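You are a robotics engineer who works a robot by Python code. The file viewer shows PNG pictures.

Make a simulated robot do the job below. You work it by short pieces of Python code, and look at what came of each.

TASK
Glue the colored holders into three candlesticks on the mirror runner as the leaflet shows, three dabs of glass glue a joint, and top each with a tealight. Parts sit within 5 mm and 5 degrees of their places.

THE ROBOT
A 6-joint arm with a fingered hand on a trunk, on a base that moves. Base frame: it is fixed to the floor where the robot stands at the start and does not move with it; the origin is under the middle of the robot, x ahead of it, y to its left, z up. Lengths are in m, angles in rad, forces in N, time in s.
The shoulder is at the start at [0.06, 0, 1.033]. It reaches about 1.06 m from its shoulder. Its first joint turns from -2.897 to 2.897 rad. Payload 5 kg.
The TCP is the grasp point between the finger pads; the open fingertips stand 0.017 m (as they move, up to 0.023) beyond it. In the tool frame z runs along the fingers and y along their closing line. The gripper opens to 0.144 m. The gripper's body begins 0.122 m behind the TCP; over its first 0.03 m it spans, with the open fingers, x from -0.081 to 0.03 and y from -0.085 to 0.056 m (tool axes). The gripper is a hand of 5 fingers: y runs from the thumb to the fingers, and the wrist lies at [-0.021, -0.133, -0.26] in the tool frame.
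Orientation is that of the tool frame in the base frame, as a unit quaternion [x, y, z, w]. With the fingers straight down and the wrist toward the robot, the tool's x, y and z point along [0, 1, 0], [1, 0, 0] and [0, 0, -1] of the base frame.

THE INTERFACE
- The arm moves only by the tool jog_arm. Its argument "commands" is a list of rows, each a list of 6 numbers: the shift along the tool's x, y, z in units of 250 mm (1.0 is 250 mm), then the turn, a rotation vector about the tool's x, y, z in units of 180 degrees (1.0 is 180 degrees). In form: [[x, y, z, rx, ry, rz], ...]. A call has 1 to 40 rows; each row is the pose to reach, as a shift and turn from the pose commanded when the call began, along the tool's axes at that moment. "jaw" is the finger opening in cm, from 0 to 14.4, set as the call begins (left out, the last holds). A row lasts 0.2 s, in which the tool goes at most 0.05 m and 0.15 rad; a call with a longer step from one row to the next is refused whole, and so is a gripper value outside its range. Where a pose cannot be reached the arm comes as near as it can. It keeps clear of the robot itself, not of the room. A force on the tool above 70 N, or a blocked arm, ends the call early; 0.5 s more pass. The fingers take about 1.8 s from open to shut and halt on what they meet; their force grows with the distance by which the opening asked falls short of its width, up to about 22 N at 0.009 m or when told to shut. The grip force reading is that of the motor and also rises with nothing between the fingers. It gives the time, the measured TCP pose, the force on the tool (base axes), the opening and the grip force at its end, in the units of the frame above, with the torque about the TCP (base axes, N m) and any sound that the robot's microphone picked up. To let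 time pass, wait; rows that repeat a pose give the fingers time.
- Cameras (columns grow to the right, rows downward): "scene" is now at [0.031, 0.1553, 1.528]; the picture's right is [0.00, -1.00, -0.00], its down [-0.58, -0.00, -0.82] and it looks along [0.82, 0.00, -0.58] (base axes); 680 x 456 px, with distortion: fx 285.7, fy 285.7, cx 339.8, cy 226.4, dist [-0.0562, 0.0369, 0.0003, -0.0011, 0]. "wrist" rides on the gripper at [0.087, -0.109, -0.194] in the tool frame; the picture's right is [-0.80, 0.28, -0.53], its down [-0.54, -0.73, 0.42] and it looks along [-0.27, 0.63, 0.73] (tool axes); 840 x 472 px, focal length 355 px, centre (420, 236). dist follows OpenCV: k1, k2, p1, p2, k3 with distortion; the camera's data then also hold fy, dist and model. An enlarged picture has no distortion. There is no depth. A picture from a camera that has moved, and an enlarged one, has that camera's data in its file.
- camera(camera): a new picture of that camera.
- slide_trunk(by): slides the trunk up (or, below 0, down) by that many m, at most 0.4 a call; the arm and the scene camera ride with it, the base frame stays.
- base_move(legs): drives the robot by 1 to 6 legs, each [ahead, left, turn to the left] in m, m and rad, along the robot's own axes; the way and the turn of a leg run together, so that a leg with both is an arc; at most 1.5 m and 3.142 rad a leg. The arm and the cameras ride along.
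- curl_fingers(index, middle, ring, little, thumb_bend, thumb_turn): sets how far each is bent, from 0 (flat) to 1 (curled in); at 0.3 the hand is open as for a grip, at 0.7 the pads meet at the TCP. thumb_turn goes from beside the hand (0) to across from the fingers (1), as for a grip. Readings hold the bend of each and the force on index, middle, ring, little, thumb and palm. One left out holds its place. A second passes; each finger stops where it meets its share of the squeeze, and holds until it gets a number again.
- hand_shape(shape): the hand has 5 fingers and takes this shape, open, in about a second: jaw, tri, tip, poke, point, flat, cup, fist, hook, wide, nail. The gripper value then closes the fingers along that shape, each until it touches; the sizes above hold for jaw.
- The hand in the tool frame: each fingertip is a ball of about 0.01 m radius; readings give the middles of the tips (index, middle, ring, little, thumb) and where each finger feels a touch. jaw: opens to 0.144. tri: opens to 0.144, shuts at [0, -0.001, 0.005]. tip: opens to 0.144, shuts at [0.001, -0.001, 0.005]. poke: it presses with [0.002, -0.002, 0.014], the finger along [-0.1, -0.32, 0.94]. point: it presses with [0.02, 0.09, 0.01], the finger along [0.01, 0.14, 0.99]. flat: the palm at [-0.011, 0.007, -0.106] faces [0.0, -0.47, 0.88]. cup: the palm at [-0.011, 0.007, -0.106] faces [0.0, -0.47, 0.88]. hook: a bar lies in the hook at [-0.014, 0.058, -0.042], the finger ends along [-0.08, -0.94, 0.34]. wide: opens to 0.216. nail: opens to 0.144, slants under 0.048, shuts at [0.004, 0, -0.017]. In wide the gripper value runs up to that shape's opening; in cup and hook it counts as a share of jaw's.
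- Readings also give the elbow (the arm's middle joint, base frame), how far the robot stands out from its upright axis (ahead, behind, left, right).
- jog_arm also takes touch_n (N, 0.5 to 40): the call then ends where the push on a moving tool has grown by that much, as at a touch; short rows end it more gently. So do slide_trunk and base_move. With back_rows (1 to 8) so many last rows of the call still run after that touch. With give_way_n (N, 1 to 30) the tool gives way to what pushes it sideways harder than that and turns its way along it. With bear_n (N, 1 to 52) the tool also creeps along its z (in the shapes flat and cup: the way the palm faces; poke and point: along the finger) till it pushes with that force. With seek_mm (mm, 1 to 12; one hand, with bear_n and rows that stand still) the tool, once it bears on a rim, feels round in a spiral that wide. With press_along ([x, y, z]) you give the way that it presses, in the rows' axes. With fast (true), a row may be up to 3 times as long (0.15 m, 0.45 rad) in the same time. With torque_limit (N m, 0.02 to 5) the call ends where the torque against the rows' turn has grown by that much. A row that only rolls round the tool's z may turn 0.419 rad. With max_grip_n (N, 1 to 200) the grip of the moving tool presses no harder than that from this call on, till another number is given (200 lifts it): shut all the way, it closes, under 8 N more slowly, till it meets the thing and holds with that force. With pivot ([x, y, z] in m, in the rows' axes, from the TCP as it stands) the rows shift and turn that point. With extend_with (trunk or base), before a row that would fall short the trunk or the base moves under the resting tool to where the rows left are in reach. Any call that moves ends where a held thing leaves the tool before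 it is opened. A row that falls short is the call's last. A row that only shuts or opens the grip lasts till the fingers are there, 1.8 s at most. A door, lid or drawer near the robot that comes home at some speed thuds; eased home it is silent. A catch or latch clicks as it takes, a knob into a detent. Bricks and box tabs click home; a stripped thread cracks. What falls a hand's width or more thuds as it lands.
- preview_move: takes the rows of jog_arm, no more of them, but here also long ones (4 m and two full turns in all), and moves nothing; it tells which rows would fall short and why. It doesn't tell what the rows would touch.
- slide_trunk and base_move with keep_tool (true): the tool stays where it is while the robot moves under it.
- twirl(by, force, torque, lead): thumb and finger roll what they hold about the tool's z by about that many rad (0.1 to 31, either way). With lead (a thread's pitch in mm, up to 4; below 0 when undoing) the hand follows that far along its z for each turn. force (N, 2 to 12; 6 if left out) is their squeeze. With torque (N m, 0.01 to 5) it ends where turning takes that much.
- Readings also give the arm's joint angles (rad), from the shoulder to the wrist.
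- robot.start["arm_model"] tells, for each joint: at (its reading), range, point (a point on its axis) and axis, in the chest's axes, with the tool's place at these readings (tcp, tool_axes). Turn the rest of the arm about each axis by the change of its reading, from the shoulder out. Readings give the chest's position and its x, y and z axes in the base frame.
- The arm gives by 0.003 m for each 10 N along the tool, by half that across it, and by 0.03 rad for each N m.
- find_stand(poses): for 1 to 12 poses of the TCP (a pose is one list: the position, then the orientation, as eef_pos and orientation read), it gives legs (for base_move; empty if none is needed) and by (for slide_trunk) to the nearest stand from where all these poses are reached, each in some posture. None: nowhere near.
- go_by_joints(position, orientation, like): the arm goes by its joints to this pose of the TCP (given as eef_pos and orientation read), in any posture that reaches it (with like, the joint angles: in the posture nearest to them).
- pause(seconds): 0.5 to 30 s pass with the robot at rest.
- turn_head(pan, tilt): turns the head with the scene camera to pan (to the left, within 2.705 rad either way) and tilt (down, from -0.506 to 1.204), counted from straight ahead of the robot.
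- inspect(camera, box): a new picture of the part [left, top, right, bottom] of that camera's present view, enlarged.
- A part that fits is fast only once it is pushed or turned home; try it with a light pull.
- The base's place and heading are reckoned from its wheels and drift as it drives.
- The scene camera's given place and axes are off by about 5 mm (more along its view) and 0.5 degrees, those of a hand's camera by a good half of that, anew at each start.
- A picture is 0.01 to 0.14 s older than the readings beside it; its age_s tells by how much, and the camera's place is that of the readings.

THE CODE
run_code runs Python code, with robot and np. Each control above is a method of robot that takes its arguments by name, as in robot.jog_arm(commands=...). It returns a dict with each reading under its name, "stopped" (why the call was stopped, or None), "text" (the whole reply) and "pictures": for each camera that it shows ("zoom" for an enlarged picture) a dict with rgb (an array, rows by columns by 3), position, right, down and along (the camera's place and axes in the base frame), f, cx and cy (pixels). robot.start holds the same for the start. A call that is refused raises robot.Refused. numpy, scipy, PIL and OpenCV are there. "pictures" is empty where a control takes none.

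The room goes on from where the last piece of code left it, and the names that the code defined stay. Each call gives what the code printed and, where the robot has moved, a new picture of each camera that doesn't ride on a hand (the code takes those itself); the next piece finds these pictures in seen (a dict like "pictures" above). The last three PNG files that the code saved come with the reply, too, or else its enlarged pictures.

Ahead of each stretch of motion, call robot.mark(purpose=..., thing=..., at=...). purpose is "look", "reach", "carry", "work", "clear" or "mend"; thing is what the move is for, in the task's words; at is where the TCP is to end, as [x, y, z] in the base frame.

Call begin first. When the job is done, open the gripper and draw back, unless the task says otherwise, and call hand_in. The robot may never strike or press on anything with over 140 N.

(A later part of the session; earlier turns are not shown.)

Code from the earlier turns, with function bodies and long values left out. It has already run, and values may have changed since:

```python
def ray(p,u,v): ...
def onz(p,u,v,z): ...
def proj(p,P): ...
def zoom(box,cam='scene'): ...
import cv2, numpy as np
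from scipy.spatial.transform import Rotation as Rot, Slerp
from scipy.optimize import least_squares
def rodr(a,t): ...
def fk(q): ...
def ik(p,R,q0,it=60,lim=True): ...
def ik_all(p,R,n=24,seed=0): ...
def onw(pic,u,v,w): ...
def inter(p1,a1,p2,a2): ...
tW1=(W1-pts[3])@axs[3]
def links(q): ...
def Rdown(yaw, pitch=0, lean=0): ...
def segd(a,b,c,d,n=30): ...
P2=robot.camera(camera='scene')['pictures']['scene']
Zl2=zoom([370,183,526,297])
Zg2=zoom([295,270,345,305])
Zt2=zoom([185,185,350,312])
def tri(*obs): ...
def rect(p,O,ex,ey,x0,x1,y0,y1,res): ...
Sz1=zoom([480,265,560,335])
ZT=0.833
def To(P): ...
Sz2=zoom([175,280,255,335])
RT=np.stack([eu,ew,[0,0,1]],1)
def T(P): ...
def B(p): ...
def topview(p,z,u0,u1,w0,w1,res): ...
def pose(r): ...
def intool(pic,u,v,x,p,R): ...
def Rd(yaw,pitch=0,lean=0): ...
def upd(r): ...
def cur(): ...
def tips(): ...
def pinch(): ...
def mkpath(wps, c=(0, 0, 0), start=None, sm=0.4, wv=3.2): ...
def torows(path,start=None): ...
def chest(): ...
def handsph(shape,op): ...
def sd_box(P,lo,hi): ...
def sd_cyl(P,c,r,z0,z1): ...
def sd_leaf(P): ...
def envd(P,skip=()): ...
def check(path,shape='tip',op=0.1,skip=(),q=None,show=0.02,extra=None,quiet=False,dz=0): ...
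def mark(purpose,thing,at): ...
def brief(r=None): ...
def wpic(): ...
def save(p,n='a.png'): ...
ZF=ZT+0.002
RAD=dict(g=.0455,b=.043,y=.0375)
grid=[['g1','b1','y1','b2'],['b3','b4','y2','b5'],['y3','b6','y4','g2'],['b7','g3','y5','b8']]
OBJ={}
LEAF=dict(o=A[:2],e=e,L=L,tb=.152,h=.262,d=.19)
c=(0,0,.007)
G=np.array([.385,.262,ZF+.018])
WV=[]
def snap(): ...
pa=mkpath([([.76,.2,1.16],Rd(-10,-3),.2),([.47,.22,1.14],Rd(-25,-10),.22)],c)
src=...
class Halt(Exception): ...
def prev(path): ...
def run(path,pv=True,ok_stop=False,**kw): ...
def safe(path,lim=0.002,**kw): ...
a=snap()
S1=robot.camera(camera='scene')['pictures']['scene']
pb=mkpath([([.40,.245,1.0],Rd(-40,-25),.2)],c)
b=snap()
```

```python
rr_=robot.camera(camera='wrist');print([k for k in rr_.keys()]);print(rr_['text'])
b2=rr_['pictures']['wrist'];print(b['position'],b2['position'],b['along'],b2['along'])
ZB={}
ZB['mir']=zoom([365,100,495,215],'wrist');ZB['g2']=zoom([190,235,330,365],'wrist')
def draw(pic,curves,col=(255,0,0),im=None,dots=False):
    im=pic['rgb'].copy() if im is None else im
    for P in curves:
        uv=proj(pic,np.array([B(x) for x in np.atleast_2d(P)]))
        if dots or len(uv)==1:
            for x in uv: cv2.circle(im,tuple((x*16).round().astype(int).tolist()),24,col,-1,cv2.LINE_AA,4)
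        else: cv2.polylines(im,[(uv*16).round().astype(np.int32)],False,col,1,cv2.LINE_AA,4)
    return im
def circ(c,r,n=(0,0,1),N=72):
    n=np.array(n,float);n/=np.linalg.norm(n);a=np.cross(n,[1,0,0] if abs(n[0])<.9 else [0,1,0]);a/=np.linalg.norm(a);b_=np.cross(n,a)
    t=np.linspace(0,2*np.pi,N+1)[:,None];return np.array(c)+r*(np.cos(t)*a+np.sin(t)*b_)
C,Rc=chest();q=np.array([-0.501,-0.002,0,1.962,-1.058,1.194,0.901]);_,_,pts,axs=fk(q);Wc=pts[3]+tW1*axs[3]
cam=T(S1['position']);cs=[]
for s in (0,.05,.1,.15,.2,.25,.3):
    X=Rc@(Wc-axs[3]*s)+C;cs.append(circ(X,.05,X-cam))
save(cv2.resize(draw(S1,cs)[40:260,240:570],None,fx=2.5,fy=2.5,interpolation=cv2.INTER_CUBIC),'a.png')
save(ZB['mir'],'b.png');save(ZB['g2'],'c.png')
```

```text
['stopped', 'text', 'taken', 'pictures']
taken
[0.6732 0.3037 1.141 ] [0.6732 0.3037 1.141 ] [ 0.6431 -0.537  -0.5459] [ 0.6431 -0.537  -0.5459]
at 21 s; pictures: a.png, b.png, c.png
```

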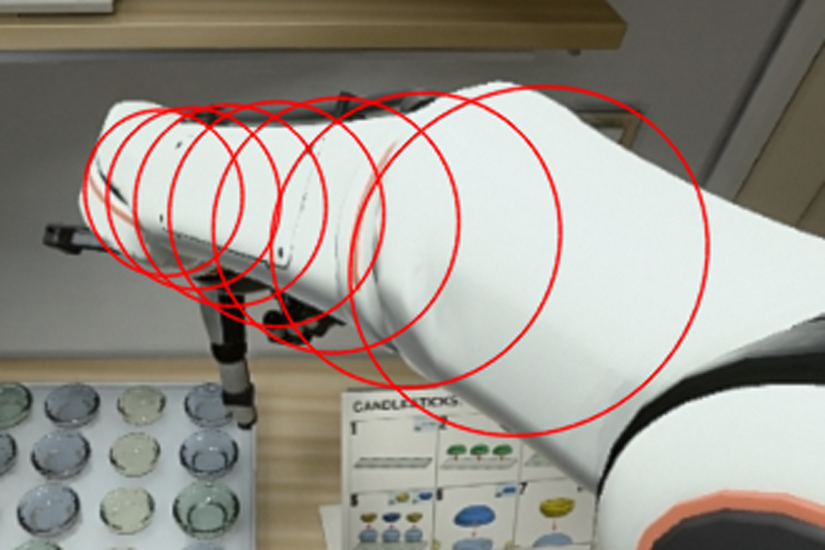

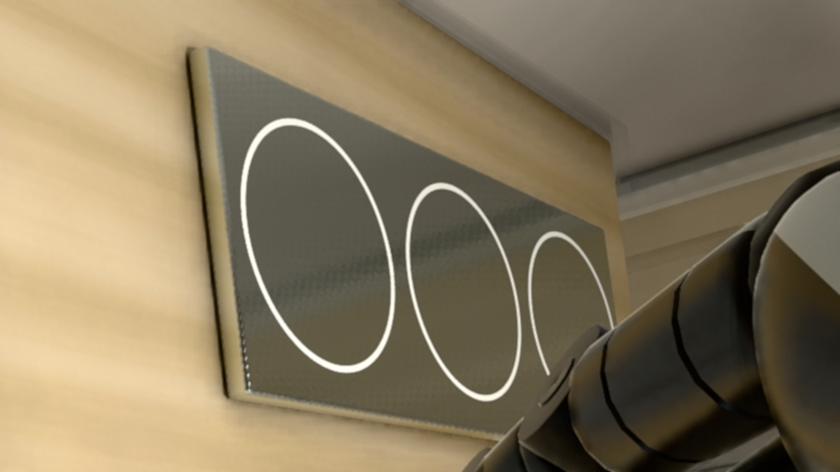

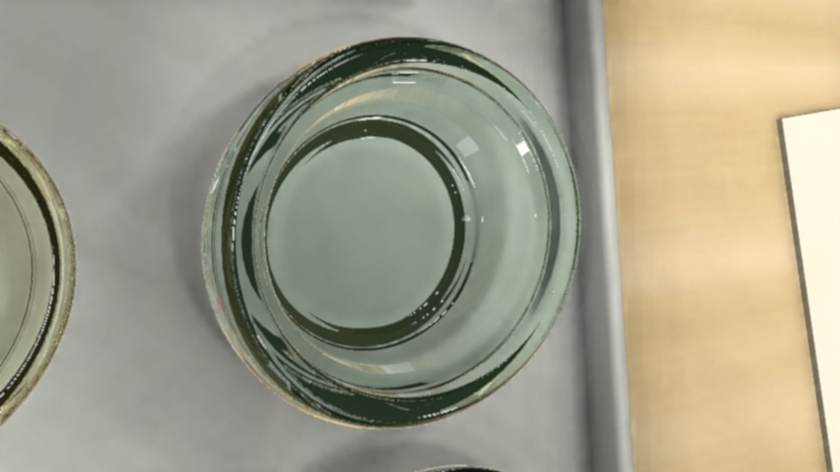

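```python
src=r'''
from scipy.ndimage import map_coordinates, gaussian_filter
CAL={'wrist':np.zeros(6),'scene':np.zeros(6)}
def cam(p,cal=None):
    # camera in the table frame, with the mounting correction
    k=p.get('kind','wrist');cal=CAL[k] if cal is None else cal
    M=np.stack([p['right'],p['down'],p['along']],1);U,_,Vt=np.linalg.svd(M);M=RT.T@(U@Vt)
    o=T(p['position'])+M@cal[:3];M=M@Rot.from_rotvec(cal[3:]).as_matrix()
    d={k2:p[k2] for k2 in ('f','cx','cy','fy','dist') if k2 in p};d.update(position=o,right=M[:,0],down=M[:,1],along=M[:,2],rgb=p['rgb'])
    return d
def wz(box,kind='wrist'):
    p=zoom(box,kind);p['kind']=kind;p['pose']=cur();p['tips']=tips();return p
def boxof(pic,P,m=8):
    uv=proj(cam(pic),P);h,w=pic['rgb'].shape[:2]
    return [max(0,uv[:,0].min()-m),max(0,uv[:,1].min()-m),min(w,uv[:,0].max()+m),min(h,uv[:,1].max()+m)]
def draw(pic,curves,col=(255,0,0),im=None,dots=False):
    im=pic['rgb'].copy() if im is None else im;cm=cam(pic)
    for P in curves:
        P=np.atleast_2d(P);uv=proj(cm,P) if P.shape[1]==3 else P
        uv=np.clip(uv,-1e4,1e4)
        if dots or len(uv)==1:
            for x in uv: cv2.circle(im,tuple((x*16).round().astype(int).tolist()),22,col,-1,cv2.LINE_AA,4)
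        else: cv2.polylines(im,[(uv*16).round().astype(np.int32)],False,col,1,cv2.LINE_AA,4)
    return im
HH=dict(g=.027,b=.026,y=.024);BEAD=.0036
WALL=[(.30,.958),(.45,.935),(.6,.89),(.75,.81),(.88,.69),(.93,.66),(1.0,.64)]
def profile(R,H,a=None):
    a=BEAD if a is None else a
    t=np.linspace(-.3,np.pi,9)
    return np.r_[np.c_[R-a+a*np.sin(t),a-a*np.cos(t)],[(R*r,H*h) for h,r in WALL]]   # (radius, depth from the rim plane)
def frame(n):
    n=np.array(n,float);n/=np.linalg.norm(n);a=np.cross(n,[1,0,0] if abs(n[0])<.9 else [0,1,0]);a/=np.linalg.norm(a);return a,np.cross(n,a),n
_t=np.linspace(0,2*np.pi,120,endpoint=False)
def bowlpts(c,n,R,H,a=None):
    # c: middle of the rim plane, n: the way the mouth faces
    a_,b_,n=frame(n);pr=profile(R,H,a);ring=np.cos(_t)[:,None]*a_+np.sin(_t)[:,None]*b_
    return (np.array(c)+pr[:,0,None,None]*ring-pr[:,1,None,None]*n).reshape(-1,3)
HM=np.zeros((472,840),np.uint8)
def masked(pic,uv):
    # True where the hand hides the view (wrist pictures)
    if pic.get('kind','wrist')!='wrist': return np.zeros(len(uv),bool)
    x=(uv[:,0]-pic['cx'])/pic['f'];y=(uv[:,1]-pic['cy'])/pic['f'];U=x*354.7+420;V=y*354.7+236
    poly=np.array([[510,148],[545,130],[600,140],[845,255],[845,480],[660,480],[606,355],[490,440],[455,450],[425,380],[445,310],[462,240],[505,205]],np.float32)
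    m=np.array([cv2.pointPolygonTest(poly,(float(a),float(b_)),False)>=0 for a,b_ in zip(U,V)])
    if 'tips' in pic:
        t=pic['tips'];cp=np.array([.087,-.109,-.194]);ax=np.array([[-.80,.28,-.53],[-.54,-.73,.42],[-.27,.63,.73]])
        segs=[(t[0],[.005,t[0][1]*.75+.012,-.055],.0135),([.005,t[0][1]*.75+.012,-.055],[.012,.034,-.115],.016),(t[4],[0,t[4][1],-.025],.0145),([0,t[4][1],-.025],[0,t[4][1]*.6-.025,-.06],.018)]
        if t[1][2]>-.03: segs+=[(t[1],[-.016,t[1][1]*.75+.012,-.055],.0135)]
        if t[2][2]>-.03: segs+=[(t[2],[-.039,t[2][1]*.75+.012,-.055],.0135)]
        d=np.c_[x,y,np.ones(len(x))];d/=np.linalg.norm(d,axis=1)[:,None]
        for a,b_,rad in segs:
            for s in np.linspace(0,1,12):
                P=ax@(np.array(a)*(1-s)+np.array(b_)*s-cp);m|=np.linalg.norm(np.cross(d,P),axis=1)<rad
    return m
def edges(pic,P,sr=6,N=90,sig=0.8,keep=None,first=0.55):
    # outline points near the projected hull of P
    cm=cam(pic);uv=proj(cm,P);th=np.linspace(0,2*np.pi,N,endpoint=False);n=np.c_[np.cos(th),np.sin(th)]
    k=(uv@n.T).argmax(0);s=uv[k];im=gaussian_filter(pic['rgb'].astype(float),(sig,sig,0));h,w=im.shape[:2]
    ok=(s[:,0]>sr+3)&(s[:,1]>sr+3)&(s[:,0]<w-sr-3)&(s[:,1]<h-sr-3)&~masked(pic,s)&~masked(pic,s+n*sr)
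    if keep is not None: ok&=keep(P[k])
    ds=np.arange(-sr-1,sr+1.01,.25);E=[];Nn=[]
    for i in np.where(ok)[0]:
        tg=np.array([-n[i,1],n[i,0]]);xy=s[i]+ds[:,None,None]*n[i]+np.arange(-2,2.1,1)[None,:,None]*tg
        v=np.stack([map_coordinates(im[...,ch],[xy[...,1],xy[...,0]],order=1) for ch in range(3)],-1).mean(1)
        g=np.linalg.norm(v[4:]-v[:-4],axis=1);dd=ds[2:-2]
        if g.max()<3: continue
        pk=[j for j in range(1,len(g)-1) if g[j]>=g[j-1] and g[j]>g[j+1] and g[j]>max(3,min(first*g.max(),9))]
        if not pk: continue
        E.append(s[i]+dd[pk[-1]]*n[i]);Nn.append(n[i])
    return np.array(E).reshape(-1,2),np.array(Nn).reshape(-1,2)
def silres(cm,P,E,Nn):
    return (E*Nn).sum(1)-(proj(cm,P)@Nn.T).max(0)
def ringpts(pic,c,r,sr=5,N=90,thr=45):
    cm=cam(pic);P=circ(c,r,N=N);uv=proj(cm,P);tg=uv[1:]-np.r_[uv[-2:-1],uv[:-2]];uv=uv[:-1];n=np.c_[tg[:,1],-tg[:,0]];n/=np.linalg.norm(n,axis=1)[:,None]
    g=pic['rgb'].astype(float).min(2);h,w=g.shape;ds=np.arange(-sr,sr+.01,.25);out=[]
    ok=(uv[:,0]>sr+1)&(uv[:,1]>sr+1)&(uv[:,0]<w-sr-2)&(uv[:,1]<h-sr-2)&~masked(pic,uv)
    for i in np.where(ok)[0]:
        xy=uv[i]+ds[:,None]*n[i];v=map_coordinates(g,[xy[:,1],xy[:,0]],order=1);j=v.argmax();lo=max(v[:j+1].min(),v[j:].min())
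        if v[j]-lo<thr: continue
        wv=np.maximum(v-(v[j]+lo)/2,0);a=b_=j
        while a>0 and wv[a-1]>0:a-=1
        while b_<len(v)-1 and wv[b_+1]>0:b_+=1
        out.append(uv[i]+n[i]*np.average(ds[a:b_+1],weights=wv[a:b_+1]))
    return np.array(out).reshape(-1,2)
def backz(cm,uv,z):
    d=((uv[:,0]-cm['cx'])/cm['f'])[:,None]*cm['right']+((uv[:,1]-cm['cy'])/cm['f'])[:,None]*cm['down']+cm['along']
    return cm['position']+d*((z-cm['position'][2])/d[:,2])[:,None]
def ringres(cm,uv,c,r):
    f=lambda x:np.linalg.norm(backz(cm,x,c[2])[:,:2]-c[:2],axis=1)-r
    f0=f(uv);return f0/np.hypot(f(uv+[.5,0])-f0,f(uv+[0,.5])-f0)*.5
'''
exec(src);open('/workdir/lib4.py','w').write(src)
for k in ZB: ZB[k]['tips']=tips();ZB[k]['pose']=cur()
for z in (Zt2,Zl2,Sz1,Sz2,Zg2,P2,S1): z['kind']='scene'
for n in ('y4','b5','y2','b2','b8'):
    o=OBJ[n];ZB[n]=wz(boxof(b,bowlpts([o[0],o[1],ZF+.027],[0,0,1],o[2],.027),14))
rc=[np.array([.6656+.1122*i,.4545+.0047*i,ZT+.007]) for i in range(3)]
def ov(pic):
    im=draw(pic,[circ([o[0],o[1],ZF+.023],o[2]) for k,o in OBJ.items() if k[0] in 'gby' and k!='glue' and (np.array([o[0],o[1],ZF])-cam(pic)['position'])@cam(pic)['along']>.1]+[circ(x,.049) for x in rc]);return im
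save(ov(WV[-2]),'a.png');save(ov(WV[-1]),'b.png')
```

```text
at 21 s; pictures: a.png, b.png
```

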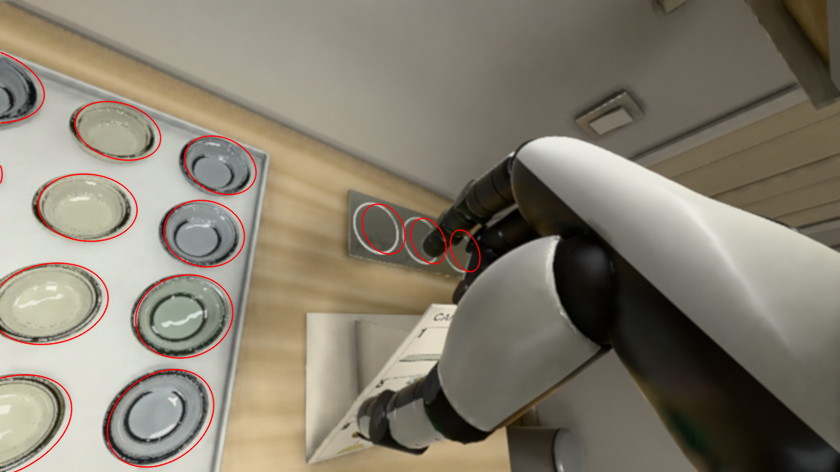

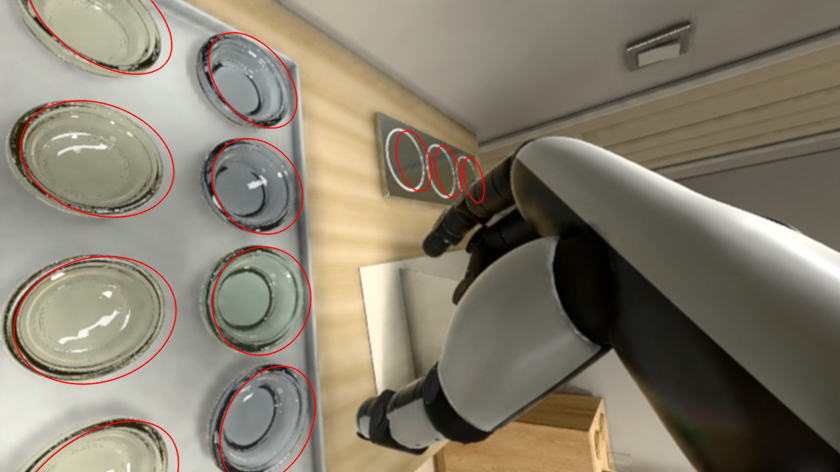

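```python
va,vb=WV[-2],WV[-1]
pts_obs={'m1':[(va,349,190),(ZB['mir'],208,47)],'m2':[(va,349.5,255),(ZB['mir'],248,392)],'lb':[(va,306,313),(ZB['g2'],781,119)]}
for k,ob in pts_obs.items(): print(k,tri(*[(cam(p),u,v) for p,u,v in ob]))
for k,(ua,ub) in dict(g2=((179,315),(252,298)),b5=((199,234),(247,185)),y4=((47,302),(84,317)),y2=((81,206),(85,158))).items(): print(k,tri((cam(va),*ua),(cam(vb),*ub)))
for k,(ua,ub) in dict(r1=((375.5,228.5),(405,160)),).items(): print(k,tri((cam(va),*ua),(cam(vb),*ub)))
```

```text
m1 (array([0.5925, 0.5139, 0.8326]), [0.0011, 0.0011])
m2 (array([0.601 , 0.3899, 0.8306]), [0.0002, 0.0002])
lb (array([0.5377, 0.2872, 0.8232]), [0.0006, 0.0006])
g2 (array([0.3792, 0.2636, 0.8444]), [0.0006, 0.0006])
b5 (array([0.3801, 0.365 , 0.8424]), [0.0008, 0.0008])
y4 (array([0.2718, 0.2639, 0.8415]), [0.0006, 0.0006])
y2 (array([0.2697, 0.3643, 0.8471]), [0.0004, 0.0004])
r1 (array([0.6535, 0.455 , 0.8298]), [0.0008, 0.0008])
at 21 s; pictures: none, as the robot has not moved
```

```python
src=r'''
BN=[n for row in grid for n in row]
MOD=dict(zr=.8495,R=dict(RAD),H=dict(HH),dz=dict(g=0,b=0,y=0),pos={n:np.array([OBJ[n][0]-.007,OBJ[n][1]+.002]) for n in BN},mir=np.array([.6535,.455,.042,.830,.1122,.049]))
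def ringc(i,m=None):
    m=MOD['mir'] if m is None else m
    return np.array([m[0]+i*m[4]*np.cos(m[2]),m[1]+i*m[4]*np.sin(m[2]),m[3]])
def traybowl(n,M=None):
    M=M or MOD;k=n[0];return bowlpts([*M['pos'][n],M['zr']+M['dz'][k]],[0,0,1],M['R'][k],M['H'][k])
'''
exec(src);open('/workdir/lib5.py','w').write(src)
bobs=[(va,n) for n in ('g2','b5','b2','y4','y2','y1','b8')]+[(ZB[n],n) for n in ('g2','b5','b2','y4','y2','b8')]+[(Zt2,n) for n in BN if n!='b8']
robs=[(va,0),(va,1),(ZB['mir'],0),(ZB['mir'],1),(ZB['mir'],2)]
CAL['scene']=np.array([-0.006,0,0,0,0,0])*-1*0
def BA(bobs,robs,pobs,srs,verbose=True):
    global EB,ER
    for sr in srs:
        EB=[edges(p,traybowl(n),sr=max(2.5,sr*p['f']/np.linalg.norm(cam(p)['position']-[*MOD['pos'][n],.85])),N=48,sig=.6 if p['f']<500 else 1.0) for p,n in bobs]
        ER=[ringpts(p,ringc(i),MOD['mir'][5],sr=max(3,sr*p['f']/.5),N=48) for p,i in robs]
        pk=list(pobs);X0=[tri(*[(cam(p),u,v) for p,u,v in pobs[k]])[0] for k in pk]
        x0=np.r_[CAL['wrist'],CAL['scene'],MOD['zr'],[MOD['R'][k] for k in 'gby'],[MOD['dz'][k] for k in 'by'],MOD['mir'],np.ravel([MOD['pos'][n] for n in BN]),np.ravel(X0)]
        def unp(x):
            M=dict(zr=x[12],R=dict(zip('gby',x[13:16])),H=MOD['H'],dz=dict(g=0,b=x[16],y=x[17]),mir=x[18:24],pos={n:x[24+2*i:26+2*i] for i,n in enumerate(BN)})
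            return dict(wrist=x[:6],scene=x[6:12]),M,x[56:].reshape(-1,3)
        def res(x,parts=False):
            cal,M,X=unp(x);cs={};out=[]
            def cm(p):
                if id(p) not in cs: cs[id(p)]=cam(p,cal[p.get('kind','wrist')])
                return cs[id(p)]
            tb={}
            for (p,n),(E,Nn) in zip(bobs,EB):
                if n not in tb: tb[n]=traybowl(n,M)[::2]
                out.append(silres(cm(p),tb[n],E,Nn)/(.35+p['f']/3000) if len(E) else np.zeros(0))
            for (p,i),E in zip(robs,ER): out.append(ringres(cm(p),E,ringc(i,M['mir']),M['mir'][5])/(.15+p['f']/6000) if len(E) else np.zeros(0))
            for k,P in zip(pk,X): out.append(np.ravel([(proj(cm(p),P)[0]-[u,v])/(.4+p['f']/3000) for p,u,v in pobs[k]]))
            if parts: return out
            out+=[cal['wrist']/np.r_[[.002]*3,[.004]*3],cal['scene']/np.r_[.004,.004,.006,[.007]*3],x[16:18]/.004,(x[24:56]-x0[24:56])/.02]
            return np.concatenate(out)
        s=least_squares(res,x0,loss='soft_l1',x_scale=.001,max_nfev=12)
        cal,M,X=unp(s.x);CAL.update(cal);MOD.update(M)
    sd=np.sqrt(np.diag(np.linalg.inv(s.jac.T@s.jac)))
    print('wrist',CAL['wrist'],'sd',sd[:6]);print('scene',CAL['scene']);print('zr',MOD['zr'],sd[12],MOD['R'],MOD['dz'],'mir',MOD['mir'],sd[18:24])
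    print({k:x.round(4).tolist() for k,x in zip(pk,X)});print([ (len(o),round(float(np.median(np.abs(o))),1)) for o in res(s.x,True) if len(o)])
    return dict(zip(pk,X))
# a first guess for the head camera, so that its outlines are found
_c=cam(Zt2);CAL['scene'][:3]=np.stack([_c['right'],_c['down'],_c['along']])@np.array([-.007,.002,-.011])
pobs=dict(pts_obs);pobs['lb']=pobs['lb']+[(Zl2,18,235)]
pobs['lfl']=[(Zl2,52,429),(WV[2],84,269),(va,307,463)]
pobs['ltl']=[(Zl2,51,60),(WV[2],166,4.5),(va,431,305)]
PX=BA(bobs,robs,pobs,(.004,.003,.0015))
print({n:MOD['pos'][n].round(4).tolist() for n in BN})
def ovb(p,n):
    E,Nn=edges(p,traybowl(n),sr=6,N=48);uv=proj(cam(p),traybowl(n));hull=cv2.convexHull(uv.astype(np.float32))[:,0]
    return draw(p,[E],col=(0,0,255),dots=True,im=draw(p,[np.r_[hull,hull[:1]]]))
save(np.vstack([ovb(ZB['g2'],'g2'),ovb(ZB['y2'],'y2')]),'a.png');save(ovb(ZB['b2'],'b2'),'b.png')
```

```text
wrist [ 0.0026  0.0009 -0.0007  0.001   0.     -0.0003] sd [0.002  0.0018 0.0006 0.0018 0.0007 0.0012]
scene [ 0.0024 -0.0092  0.0115 -0.012  -0.0053  0.0008]
zr 0.8570494436442044 0.00185035205970431 {'g': np.float64(0.04591910865186529), 'b': np.float64(0.043081141928816555), 'y': np.float64(0.03770757844416939)} {'g': 0, 'b': np.float64(-0.001981996102585071), 'y': np.float64(-0.0011701930773925816)} mir [0.6551 0.455  0.0367 0.8345 0.111  0.0485] [0.0011 0.0018 0.0022 0.0018 0.0002 0.0001]
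{'m1': [0.5944, 0.5145, 0.8346], 'm2': [0.6027, 0.3896, 0.8324], 'lb': [0.5397, 0.287, 0.8248], 'lfl': [0.5576, 0.0967, 0.8294], 'ltl': [0.5441, 0.2469, 1.0854]}
[(48, 1.0), (48, 0.7), (47, 1.3), (32, 1.0), (48, 1.9), (47, 1.7), (33, 3.2), (47, 2.3), (46, 1.7), (48, 1.0), (41, 1.2), (48, 1.4), (18, 2.4), (48, 0.7), (48, 0.5), (47, 1.3), (48, 0.8), (48, 0.5), (48, 0.5), (48, 1.1), (48, 0.9), (47, 1.1), (48, 0.6), (48, 1.1), (48, 0.8), (48, 0.7), (48, 0.7), (48, 1.3), (48, 0.2), (33, 0.3), (48, 0.6), (48, 0.6), (26, 0.5), (4, 0.9), (4, 0.1), (6, 0.7), (6, 1.3), (6, 2.1)]
{'g1': [0.0604, 0.4597], 'b1': [0.1676, 0.4607], 'y1': [0.2742, 0.4604], 'b2': [0.3818, 0.4619], 'b3': [0.0601, 0.3618], 'b4': [0.1675, 0.3618], 'y2': [0.2745, 0.3619], 'b5': [0.3825, 0.3628], 'y3': [0.0605, 0.262], 'b6': [0.1673, 0.2633], 'y4': [0.275, 0.2629], 'g2': [0.3823, 0.2632], 'b7': [0.0596, 0.1641], 'g3': [0.1672, 0.1645], 'y5': [0.275, 0.164], 'b8': [0.3802, 0.1639]}
at 21 s; pictures: a.png, b.png
```

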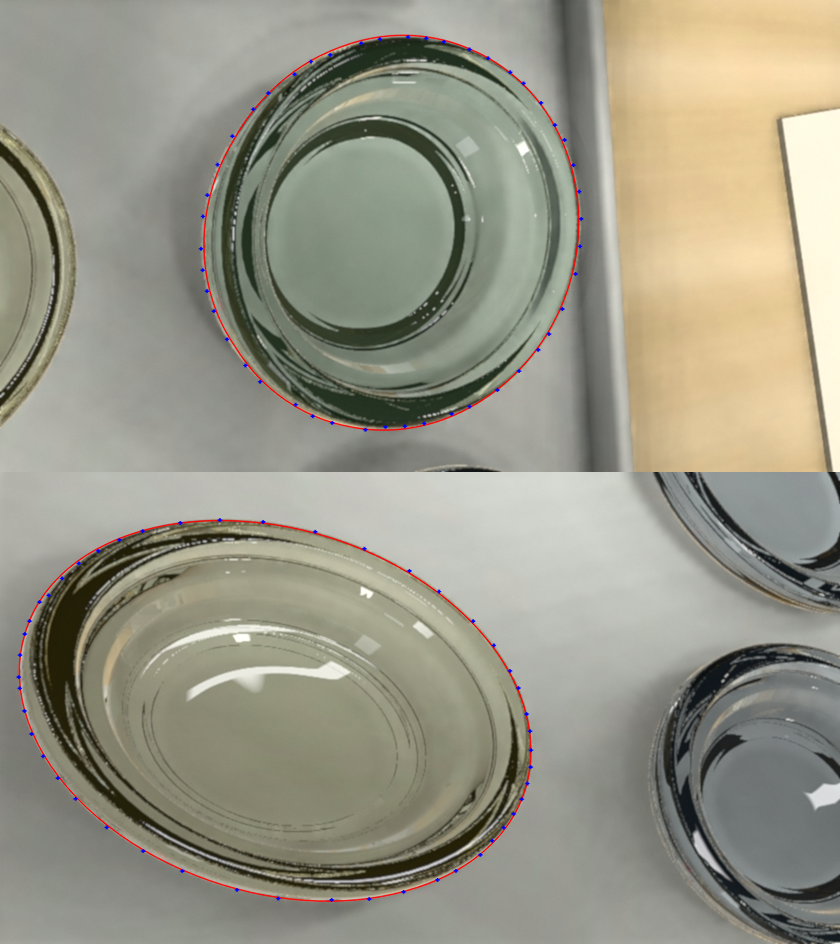

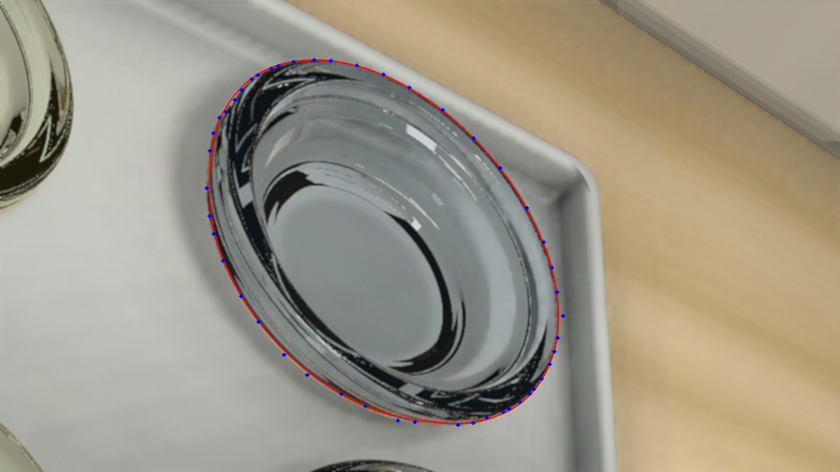

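```python
ZT=.826;ZF=ZT+.003
for n in BN: OBJ[n]=[*MOD['pos'][n],MOD['R'][n[0]],ZF,MOD['zr']+MOD['dz'][n[0]]]
for n in ('t1','t2','t3'): OBJ[n][0]-=.003;OBJ[n][3:]=[ZF,ZF+.024]
OBJ['glue']=[.383,.081,.0175,ZF,ZF+.115]
TRAY=[-.002,0.450,0.037,0.51,ZT+.018];MIR=[(.595,.388,ZT),(.945,.53,ZT+.008)]
LEAF['o']=np.array([.5576,.0967]);LEAF['h']=.262
ARMR=[.05,.047,.042,.042,.044,.05,.055,.04,.04]
def tipov(box):
    z=wz(box);p,R=cur();cm=cam(z);cs=[]
    for t in (tips()[0],tips()[4]):
        X=p+R@t;cs+=[circ(X,.01,X-cm['position']),X]
    return z,draw(z,cs)
z1,i1=tipov([385,205,505,275]);z2,i2=tipov([325,380,445,460])
save(np.vstack([i1,i2]),'a.png')
G=np.array([*MOD['pos']['g2'],MOD['zr']-.0102])
for yaw in (-44,-47,-50):
  for pit in (-38,-42,-46):
    print(yaw,pit,end=' ');check([(G-Rd(yaw,pit)@np.array([0,0,.0065]),Rd(yaw,pit))],op=.104,skip=('g2',),show=.012)
```

```text
-44 -38 rows 1 ikerr 0.0000 maxdq 0.52 q_end [-0.65  1.11  1.13 -1.3   1.8   0.92] |q6|min 1.80 {'table': (0.0105, 'itip', 0), 'trayrim': (0.0086, 'itip', 0), 'b5': (0.002, 'iDIP', 0)}
-44 -42 rows 1 ikerr 0.0000 maxdq 0.59 q_end [-0.66  1.18  1.02 -1.36  1.92  0.8 ] |q6|min 1.92 {'table': (0.0105, 'itip', 0), 'trayrim': (0.0085, 'itip', 0), 'b5': (0.0003, 'iDIP', 0), 'y4': (0.0116, 'tIP', 0)}
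-44 -46 rows 1 ikerr 0.0000 maxdq 0.66 q_end [-0.66  1.25  0.91 -1.43  2.04  0.67] |q6|min 2.04 {'table': (0.0105, 'itip', 0), 'trayrim': (0.0085, 'itip', 0), 'b5': (-0.0014, 'iDIP', 0), 'y4': (0.0097, 'tIP', 0)}
-47 -38 rows 1 ikerr 0.0000 maxdq 0.54 q_end [-0.64  1.14  1.08 -1.3   1.86  0.91] |q6|min 1.86 {'table': (0.0105, 'itip', 0), 'trayrim': (0.0063, 'itip', 0), 'b5': (0.0045, 'iDIP', 0), 'y4': (0.011, 'tIP', 0)}
-47 -42 rows 1 ikerr 0.0000 maxdq 0.61 q_end [-0.64  1.21  0.97 -1.36  1.98  0.78] |q6|min 1.98 {'table': (0.0105, 'itip', 0), 'trayrim': (0.0063, 'itip', 0), 'b5': (0.0028, 'iDIP', 0), 'y4': (0.0091, 'tIP', 0)}
-47 -46 rows 1 ikerr 0.0000 maxdq 0.71 q_end [-0.65  1.29  0.85 -1.45  2.11  0.64] |q6|min 2.11 {'table': (0.0105, 'itip', 0), 'trayrim': (0.0063, 'itip', 0), 'b5': (0.0011, 'iDIP', 0), 'y4': (0.0072, 'tIP', 0)}
-50 -38 rows 1 ikerr 0.0000 maxdq 0.57 q_end [-0.63  1.16  1.03 -1.3   1.91  0.89] |q6|min 1.91 {'table': (0.0105, 'itip', 0), 'trayrim': (0.0042, 'itip', 0), 'b5': (0.0072, 'iDIP', 0), 'y4': (0.0087, 'tIP', 0)}
-50 -42 rows 1 ikerr 0.0000 maxdq 0.65 q_end [-0.63  1.24  0.91 -1.37  2.04  0.75] |q6|min 2.04 {'table': (0.0105, 'itip', 0), 'trayrim': (0.0042, 'itip', 0), 'b5': (0.0056, 'iDIP', 0), 'y4': (0.0068, 'tIP', 0)}
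-50 -46 rows 1 ikerr 0.0000 maxdq 0.78 q_end [-0.63  1.32  0.78 -1.47  2.18  0.6 ] |q6|min 2.18 {'table': (0.0105, 'itip', 0), 'trayrim': (0.0042, 'itip', 0), 'b5': (0.0039, 'iDIP', 0), 'y4': (0.0049, 'tIP', 0)}
at 21 s; pictures: a.png
```

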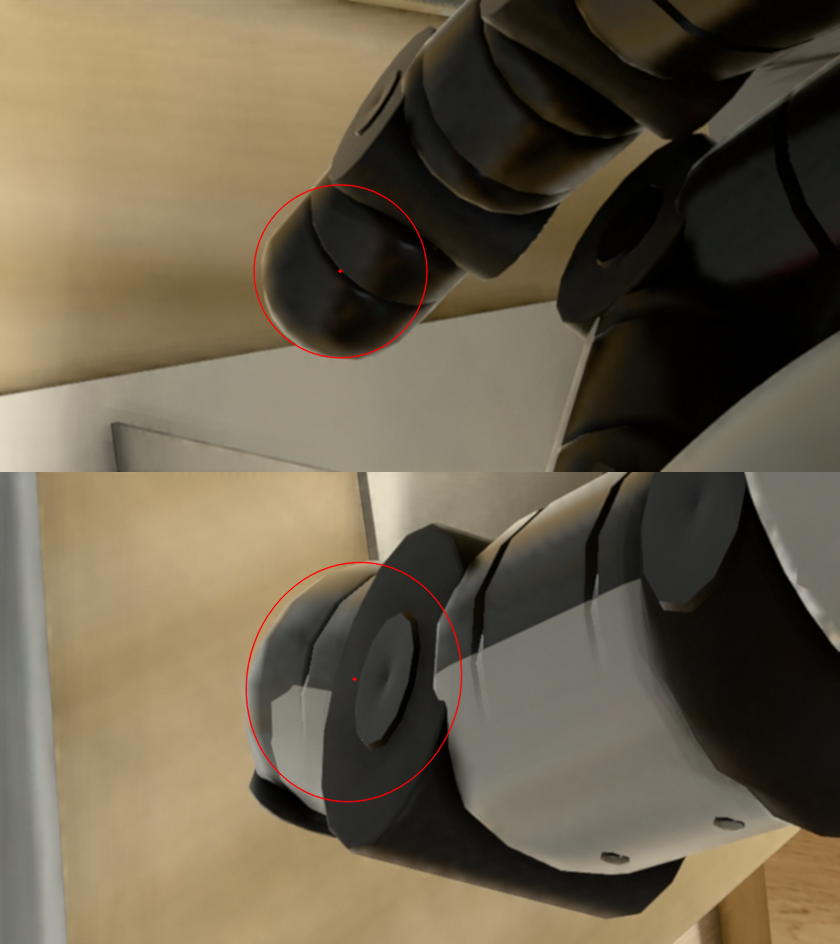

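```python
Rg=Rd(-49,-45);c=(0,-.001,.0065)
pa=mkpath([(G+[0,0,.035],Rg,.12)],c);safe(pa,op=.104)
r=run(pa,jaw=10.1);brief();vc=snap()
ZC={n:wz(boxof(vc,traybowl(n),12)) for n in ('g2','b8')}
ZC['mir']=wz(boxof(vc,np.r_[circ(ringc(0),.07),circ(ringc(2),.06)],5))
save(vc,'a.png');save(ovb(ZC['g2'],'g2'),'b.png');save(draw(ZC['mir'],[circ(ringc(i),MOD['mir'][5]) for i in range(3)]),'c.png')
```

```text
rows 7 ikerr 0.0000 maxdq 0.15 q_end [-0.64  1.22  0.88 -1.46  2.16  0.61] |q6|min 1.62 {'g2': (0.0193, 'ttip', 6)}
t 23.4 tcp [0.3789 0.2681 0.8869] pinch [0.3807 0.2658 0.8838] F [-0.0074  0.1412 -0.5   ] M [ 0.0149 -0.0134  0.03  ] open 0.0971 ff [0.0, 0.0, 0.0, 0.0, 0.0, 0.1] tips [-0.0002  0.0614  0.0043] [ 0.0003 -0.0616  0.0042] q [-0.639  1.213  0.88  -1.457  2.154  0.614]
  > joints allow a turn about the tool's z of: [0.175, -2.443]
at 23 s; pictures: scene, a.png, b.png, c.png
```

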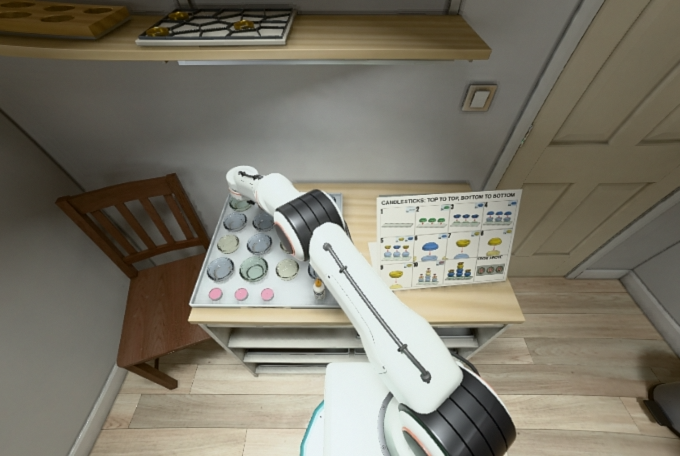

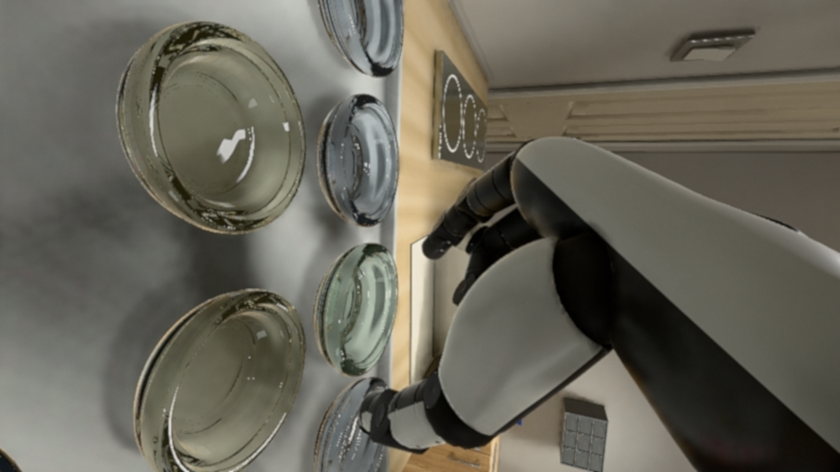

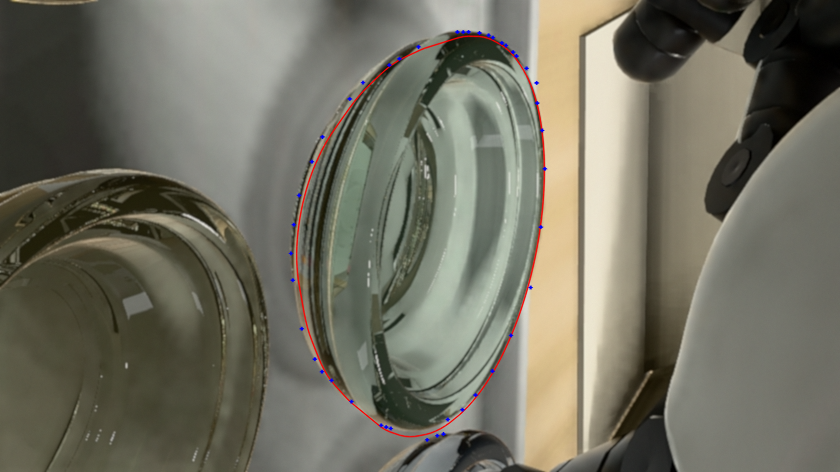

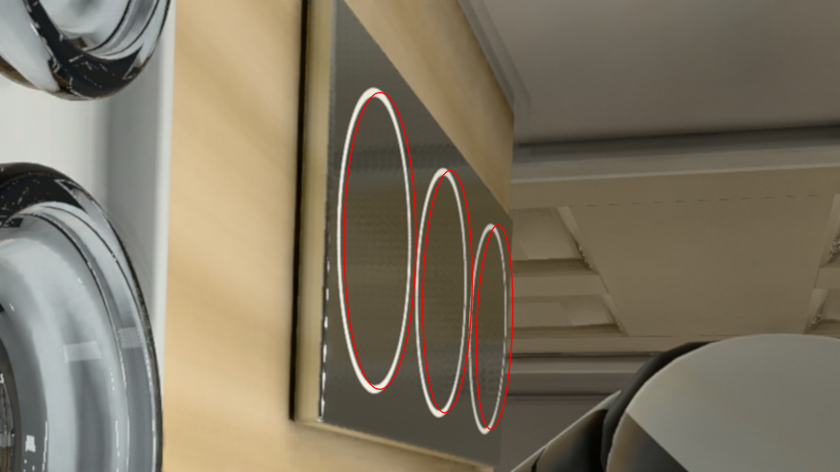

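```python
for n in ('b5','y2','y4'): ZC[n]=wz(boxof(vc,traybowl(n),12))
MOD['H']=dict(g=.0285,b=.027,y=.026);MOD['zr']-=.0005;MOD['mir'][3]-=.001
bobs2=[x for x in bobs if not(x[0] is va and x[1]=='b8')]+[(ZC[n],n) for n in ('g2','b5','y2','y4')]
robs2=robs+[(ZC['mir'],i) for i in range(3)]
pobs['lb']=pobs['lb'][:3]+[(ZC['g2'],581,36)]
PX=BA(bobs2,robs2,pobs,(.0025,.0015,.001))
print({n:MOD['pos'][n].round(4).tolist() for n in BN})
save(np.vstack([ovb(ZC['g2'],'g2'),ovb(ZC['b5'],'b5')]),'a.png');save(np.vstack([ovb(ZC['y2'],'y2'),ovb(ZC['y4'],'y4')]),'b.png')
```

```text
wrist [-0.0065  0.0059  0.0022 -0.0199  0.0017  0.0159] sd [0.0005 0.0005 0.0005 0.0008 0.0003 0.0004]
scene [-0.0163  0.0049  0.0163 -0.0105  0.0104  0.0175]
zr 0.8494030531906895 0.0003792812008777898 {'g': np.float64(0.045480499921225354), 'b': np.float64(0.04265693358298871), 'y': np.float64(0.03770172523270589)} {'g': 0, 'b': np.float64(-0.0011923208084621373), 'y': np.float64(-0.002091101966199715)} mir [0.6508 0.4372 0.007  0.8281 0.109  0.0477] [0.0004 0.0005 0.0011 0.0004 0.0002 0.0001]
{'m1': [0.5917, 0.4978, 0.8291], 'm2': [0.5986, 0.3747, 0.8251], 'lb': [0.5354, 0.2746, 0.8155], 'lfl': [0.5541, 0.0884, 0.8073], 'ltl': [0.545, 0.2444, 1.0711]}
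[(48, 1.1), (48, 0.8), (47, 1.0), (32, 1.8), (45, 2.0), (47, 1.1), (46, 2.3), (43, 1.3), (48, 1.0), (34, 1.2), (45, 1.1), (37, 1.8), (48, 0.8), (48, 0.4), (47, 0.7), (48, 0.6), (48, 0.4), (48, 0.4), (48, 0.6), (48, 0.5), (47, 0.7), (48, 0.6), (48, 0.7), (48, 0.5), (48, 0.8), (48, 0.4), (48, 0.8), (48, 1.9), (48, 1.2), (48, 2.5), (36, 1.9), (48, 0.6), (33, 0.4), (37, 0.5), (40, 1.0), (23, 0.9), (40, 0.3), (43, 0.4), (42, 0.7), (4, 0.3), (4, 0.2), (8, 1.1), (6, 5.1), (6, 1.2)]
{'g1': [0.062, 0.4583], 'b1': [0.1691, 0.4557], 'y1': [0.275, 0.4548], 'b2': [0.3821, 0.4522], 'b3': [0.0602, 0.3597], 'b4': [0.1669, 0.3574], 'y2': [0.2735, 0.3566], 'b5': [0.38, 0.3539], 'y3': [0.0576, 0.2619], 'b6': [0.1646, 0.2593], 'y4': [0.2711, 0.2579], 'g2': [0.3778, 0.2552], 'b7': [0.0554, 0.1631], 'g3': [0.162, 0.1616], 'y5': [0.2689, 0.1594], 'b8': [0.3748, 0.1571]}
at 23 s; pictures: a.png, b.png
```

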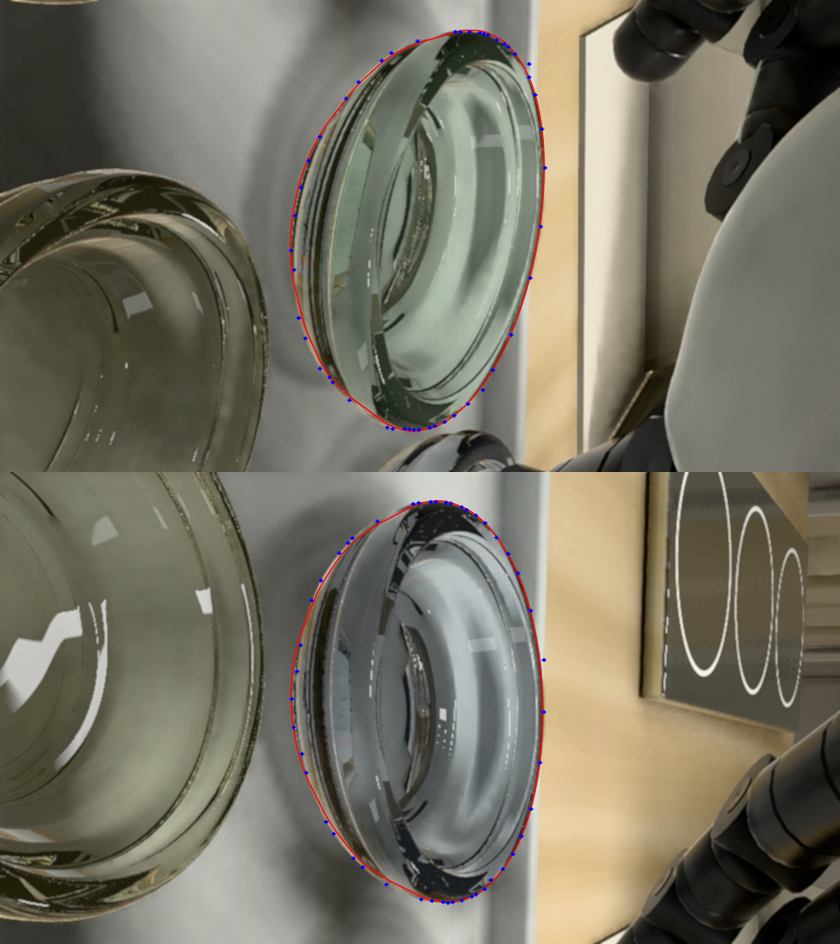

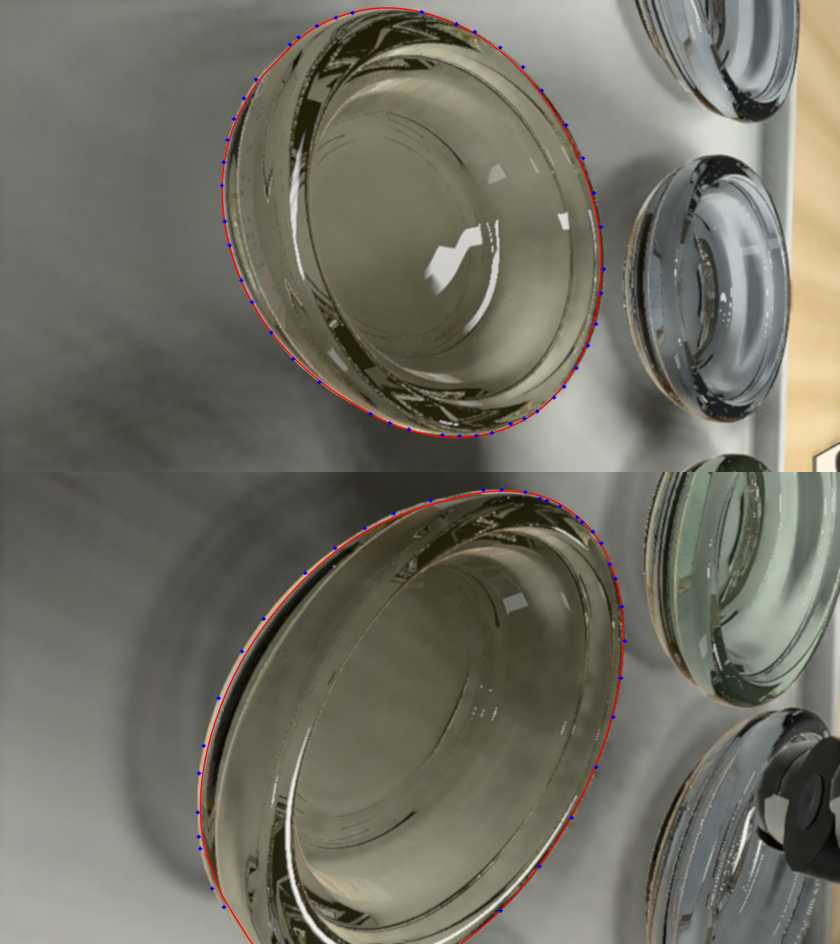

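```python
src=r'''
VE={}
def vkey(p): return tuple(np.round(np.r_[p['position'],p['along']],4))
def cam(p,cal=None,ve=None):
    k=p.get('kind','wrist');cal=CAL[k] if cal is None else cal
    if '_M' not in p:
        M=np.stack([p['right'],p['down'],p['along']],1);U,_,Vt=np.linalg.svd(M);p['_M']=RT.T@(U@Vt)
    ve=VE.get(vkey(p)) if ve is None else ve
    if ve is not None: cal=cal+ve
    M=p['_M'];o=T(p['position'])+M@cal[:3];M=M@Rot.from_rotvec(cal[3:]).as_matrix()
    d={k2:p[k2] for k2 in ('f','cx','cy','fy','dist') if k2 in p};d.update(position=o,right=M[:,0],down=M[:,1],along=M[:,2],rgb=p['rgb'])
    return d
def BA(bobs,robs,pobs,tobs,srs):
    vk=sorted({vkey(p) for p in [x[0] for x in bobs+robs]+[x[0] for v in pobs.values() for x in v] if p.get('kind','wrist')=='wrist'})
    for sr in srs:
        EB=[edges(p,traybowl(n),sr=max(2.5,sr*p['f']/np.linalg.norm(cam(p)['position']-[*MOD['pos'][n],.85])),N=40,sig=.6 if p['f']<500 else 1.0) for p,n in bobs]
        ER=[ringpts(p,ringc(i),MOD['mir'][5],sr=max(3,sr*p['f']/.5),N=40) for p,i in robs]
        pk=list(pobs);X0=[tri(*[(cam(p),u,v) for p,u,v in pobs[k]])[0] for k in pk]
        x0=np.r_[CAL['wrist'],CAL['scene'],MOD['zr'],[MOD['R'][k] for k in 'gby'],[MOD['dz'][k] for k in 'by'],MOD['mir'],np.ravel([MOD['pos'][n] for n in BN]),MOD['H']['g'],np.ravel([VE.get(k,np.zeros(6)) for k in vk]),np.ravel(X0)]
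        nv=57+6*len(vk)
        def unp(x):
            M=dict(zr=x[12],R=dict(zip('gby',x[13:16])),H=dict(g=x[56],b=x[56]+x[16],y=x[56]+x[17]),dz=dict(g=0,b=x[16],y=x[17]),mir=x[18:24],pos={n:x[24+2*i:26+2*i] for i,n in enumerate(BN)})
            return dict(wrist=x[:6],scene=x[6:12]),M,x[nv:].reshape(-1,3),dict(zip(vk,x[57:nv].reshape(-1,6)))
        def res(x,parts=False):
            cal,M,X,ve=unp(x);cs={};out=[]
            def cm(p):
                if id(p) not in cs: cs[id(p)]=cam(p,cal[p.get('kind','wrist')],ve.get(vkey(p),np.zeros(6)))
                return cs[id(p)]
            tb={}
            for (p,n),(E,Nn) in zip(bobs,EB):
                if n not in tb: tb[n]=traybowl(n,M)[::2]
                out.append(silres(cm(p),tb[n],E,Nn)/(.5+p['f']/1000) if len(E) else np.zeros(0))
            for (p,i),E in zip(robs,ER): out.append(ringres(cm(p),E,ringc(i,M['mir']),M['mir'][5])/(.3+p['f']/3000) if len(E) else np.zeros(0))
            for k,P in zip(pk,X): out.append(np.ravel([(proj(cm(p),P)[0]-[u,v])/(.6+p['f']/2000) for p,u,v in pobs[k]]))
            if parts: return out
            pri=[cal['wrist']/np.r_[[.002]*3,[.004]*3],cal['scene']/np.r_[.004,.004,.006,[.007]*3],x[16:18]/.004,(x[24:56]-x0[24:56])/.02,np.ravel(x[57:nv].reshape(-1,6)/np.r_[[.0007]*3,[.002]*3])]
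            for p,i,u,v,sg in tobs: pri.append((proj(cam(p,cal['wrist'],np.zeros(6)),p['pose'][0]+p['pose'][1]@p['tips'][i])[0]-[u,v])/sg)
            o=np.concatenate(out);o=np.sign(o)*np.sqrt(2*(np.sqrt(1+o*o)-1))
            return np.concatenate([o]+pri)
        s=least_squares(res,x0,x_scale=.001,max_nfev=10)
        cal,M,X,ve=unp(s.x);CAL.update(cal);MOD.update(M);VE.update(ve)
    sd=np.sqrt(np.diag(np.linalg.inv(s.jac.T@s.jac)))
    print('wrist',CAL['wrist'],'sd',sd[:6]);print('scene',CAL['scene']);print('zr',MOD['zr'],sd[12],[(k,round(MOD['R'][k],4),round(MOD['H'][k],4)) for k in 'gby'],'mir',MOD['mir'],sd[18:24])
    print({k:x.round(4).tolist() for k,x in zip(pk,X)});print([round(float(np.median(np.abs(o))),1) for o in res(s.x,True) if len(o)])
    for k in vk: print(T(k[:3]),VE[k]*1000)
    return dict(zip(pk,X))
'''
exec(src);open('/workdir/lib6.py','w').write(src)
CAL['wrist']=np.array([0.0026,0.0009,-0.0007,0.001,0,-0.0003]);CAL['scene']=np.array([0.0024,-0.0092,0.0115,-0.012,-0.0053,0.0008])
MOD.update(zr=.8565,mir=np.array([0.6551,0.455,0.0367,0.8335,0.111,0.0485]),pos={n:np.array(OBJ[n][:2]) for n in BN})
z3,i3=tipov([385,205,505,275]);save(i3,'c.png')
tobs=[(z1,0,346,277,4),(z2,4,358,683,10)];tobs[1]=(z2,4,358,683-472,10)
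PX=BA(bobs2,robs2,pobs,tobs,(.0025,.0015,.001))
print({n:MOD['pos'][n].round(4).tolist() for n in BN})
save(np.vstack([ovb(ZC['g2'],'g2'),ovb(ZC['y4'],'y4')]),'a.png')
```

```text
wrist [ 0.0012 -0.0001 -0.0008  0.0006  0.0028  0.0055] sd [0.0005 0.0008 0.0012 0.0024 0.0013 0.0015]
scene [-0.0001 -0.0023  0.0059 -0.0052 -0.0014  0.0046]
zr 0.8553257571846135 0.0008950244121290296 [('g', np.float64(0.046), np.float64(0.0299)), ('b', np.float64(0.0433), np.float64(0.0281)), ('y', np.float64(0.0379), np.float64(0.0283))] mir [0.6584 0.4569 0.0315 0.8324 0.1117 0.0489] [0.0013 0.0011 0.0027 0.001  0.0004 0.0002]
{'m1': [0.5969, 0.5171, 0.8335], 'm2': [0.6054, 0.3914, 0.8299], 'lb': [0.5421, 0.2885, 0.8208], 'lfl': [0.5576, 0.0963, 0.8264], 'ltl': [0.5438, 0.2473, 1.0868]}
[0.3, 0.4, 0.3, 0.5, 0.9, 0.9, 0.8, 0.6, 0.4, 0.6, 0.8, 0.8, 0.4, 0.3, 0.3, 0.3, 0.3, 0.2, 0.3, 0.2, 0.3, 0.2, 0.3, 0.2, 0.2, 0.2, 0.3, 0.7, 0.7, 0.8, 0.6, 0.1, 0.1, 0.1, 0.1, 0.1, 0.1, 0.0, 0.1, 0.2, 0.1, 0.5, 0.4, 0.4]
[0.2028 0.2665 1.141 ] [ 0.3523 -0.5032  0.0271 -1.3201 -2.3526  1.6316]
[0.3151 0.1722 1.3224] [ 0.4573  0.042  -0.4535 -1.2404  0.9446 -0.5842]
[0.1671 0.346  0.9628] [-0.9595  0.4235  0.4983  2.0027  1.9404  0.0876]
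[ 0.7031 -0.0363  1.3396] [-0.1893 -0.3661 -0.0897  1.4582 -0.5067  0.7825]
{'g1': [0.0583, 0.4662], 'b1': [0.1671, 0.4658], 'y1': [0.2748, 0.4655], 'b2': [0.3834, 0.4655], 'b3': [0.0585, 0.3657], 'b4': [0.1666, 0.3654], 'y2': [0.2746, 0.3654], 'b5': [0.3832, 0.3653], 'y3': [0.0581, 0.2659], 'b6': [0.1663, 0.2654], 'y4': [0.2744, 0.2657], 'g2': [0.3827, 0.2652], 'b7': [0.0576, 0.1658], 'g3': [0.1658, 0.1657], 'y5': [0.2741, 0.1652], 'b8': [0.3818, 0.1654]}
at 23 s; pictures: c.png, a.png
```

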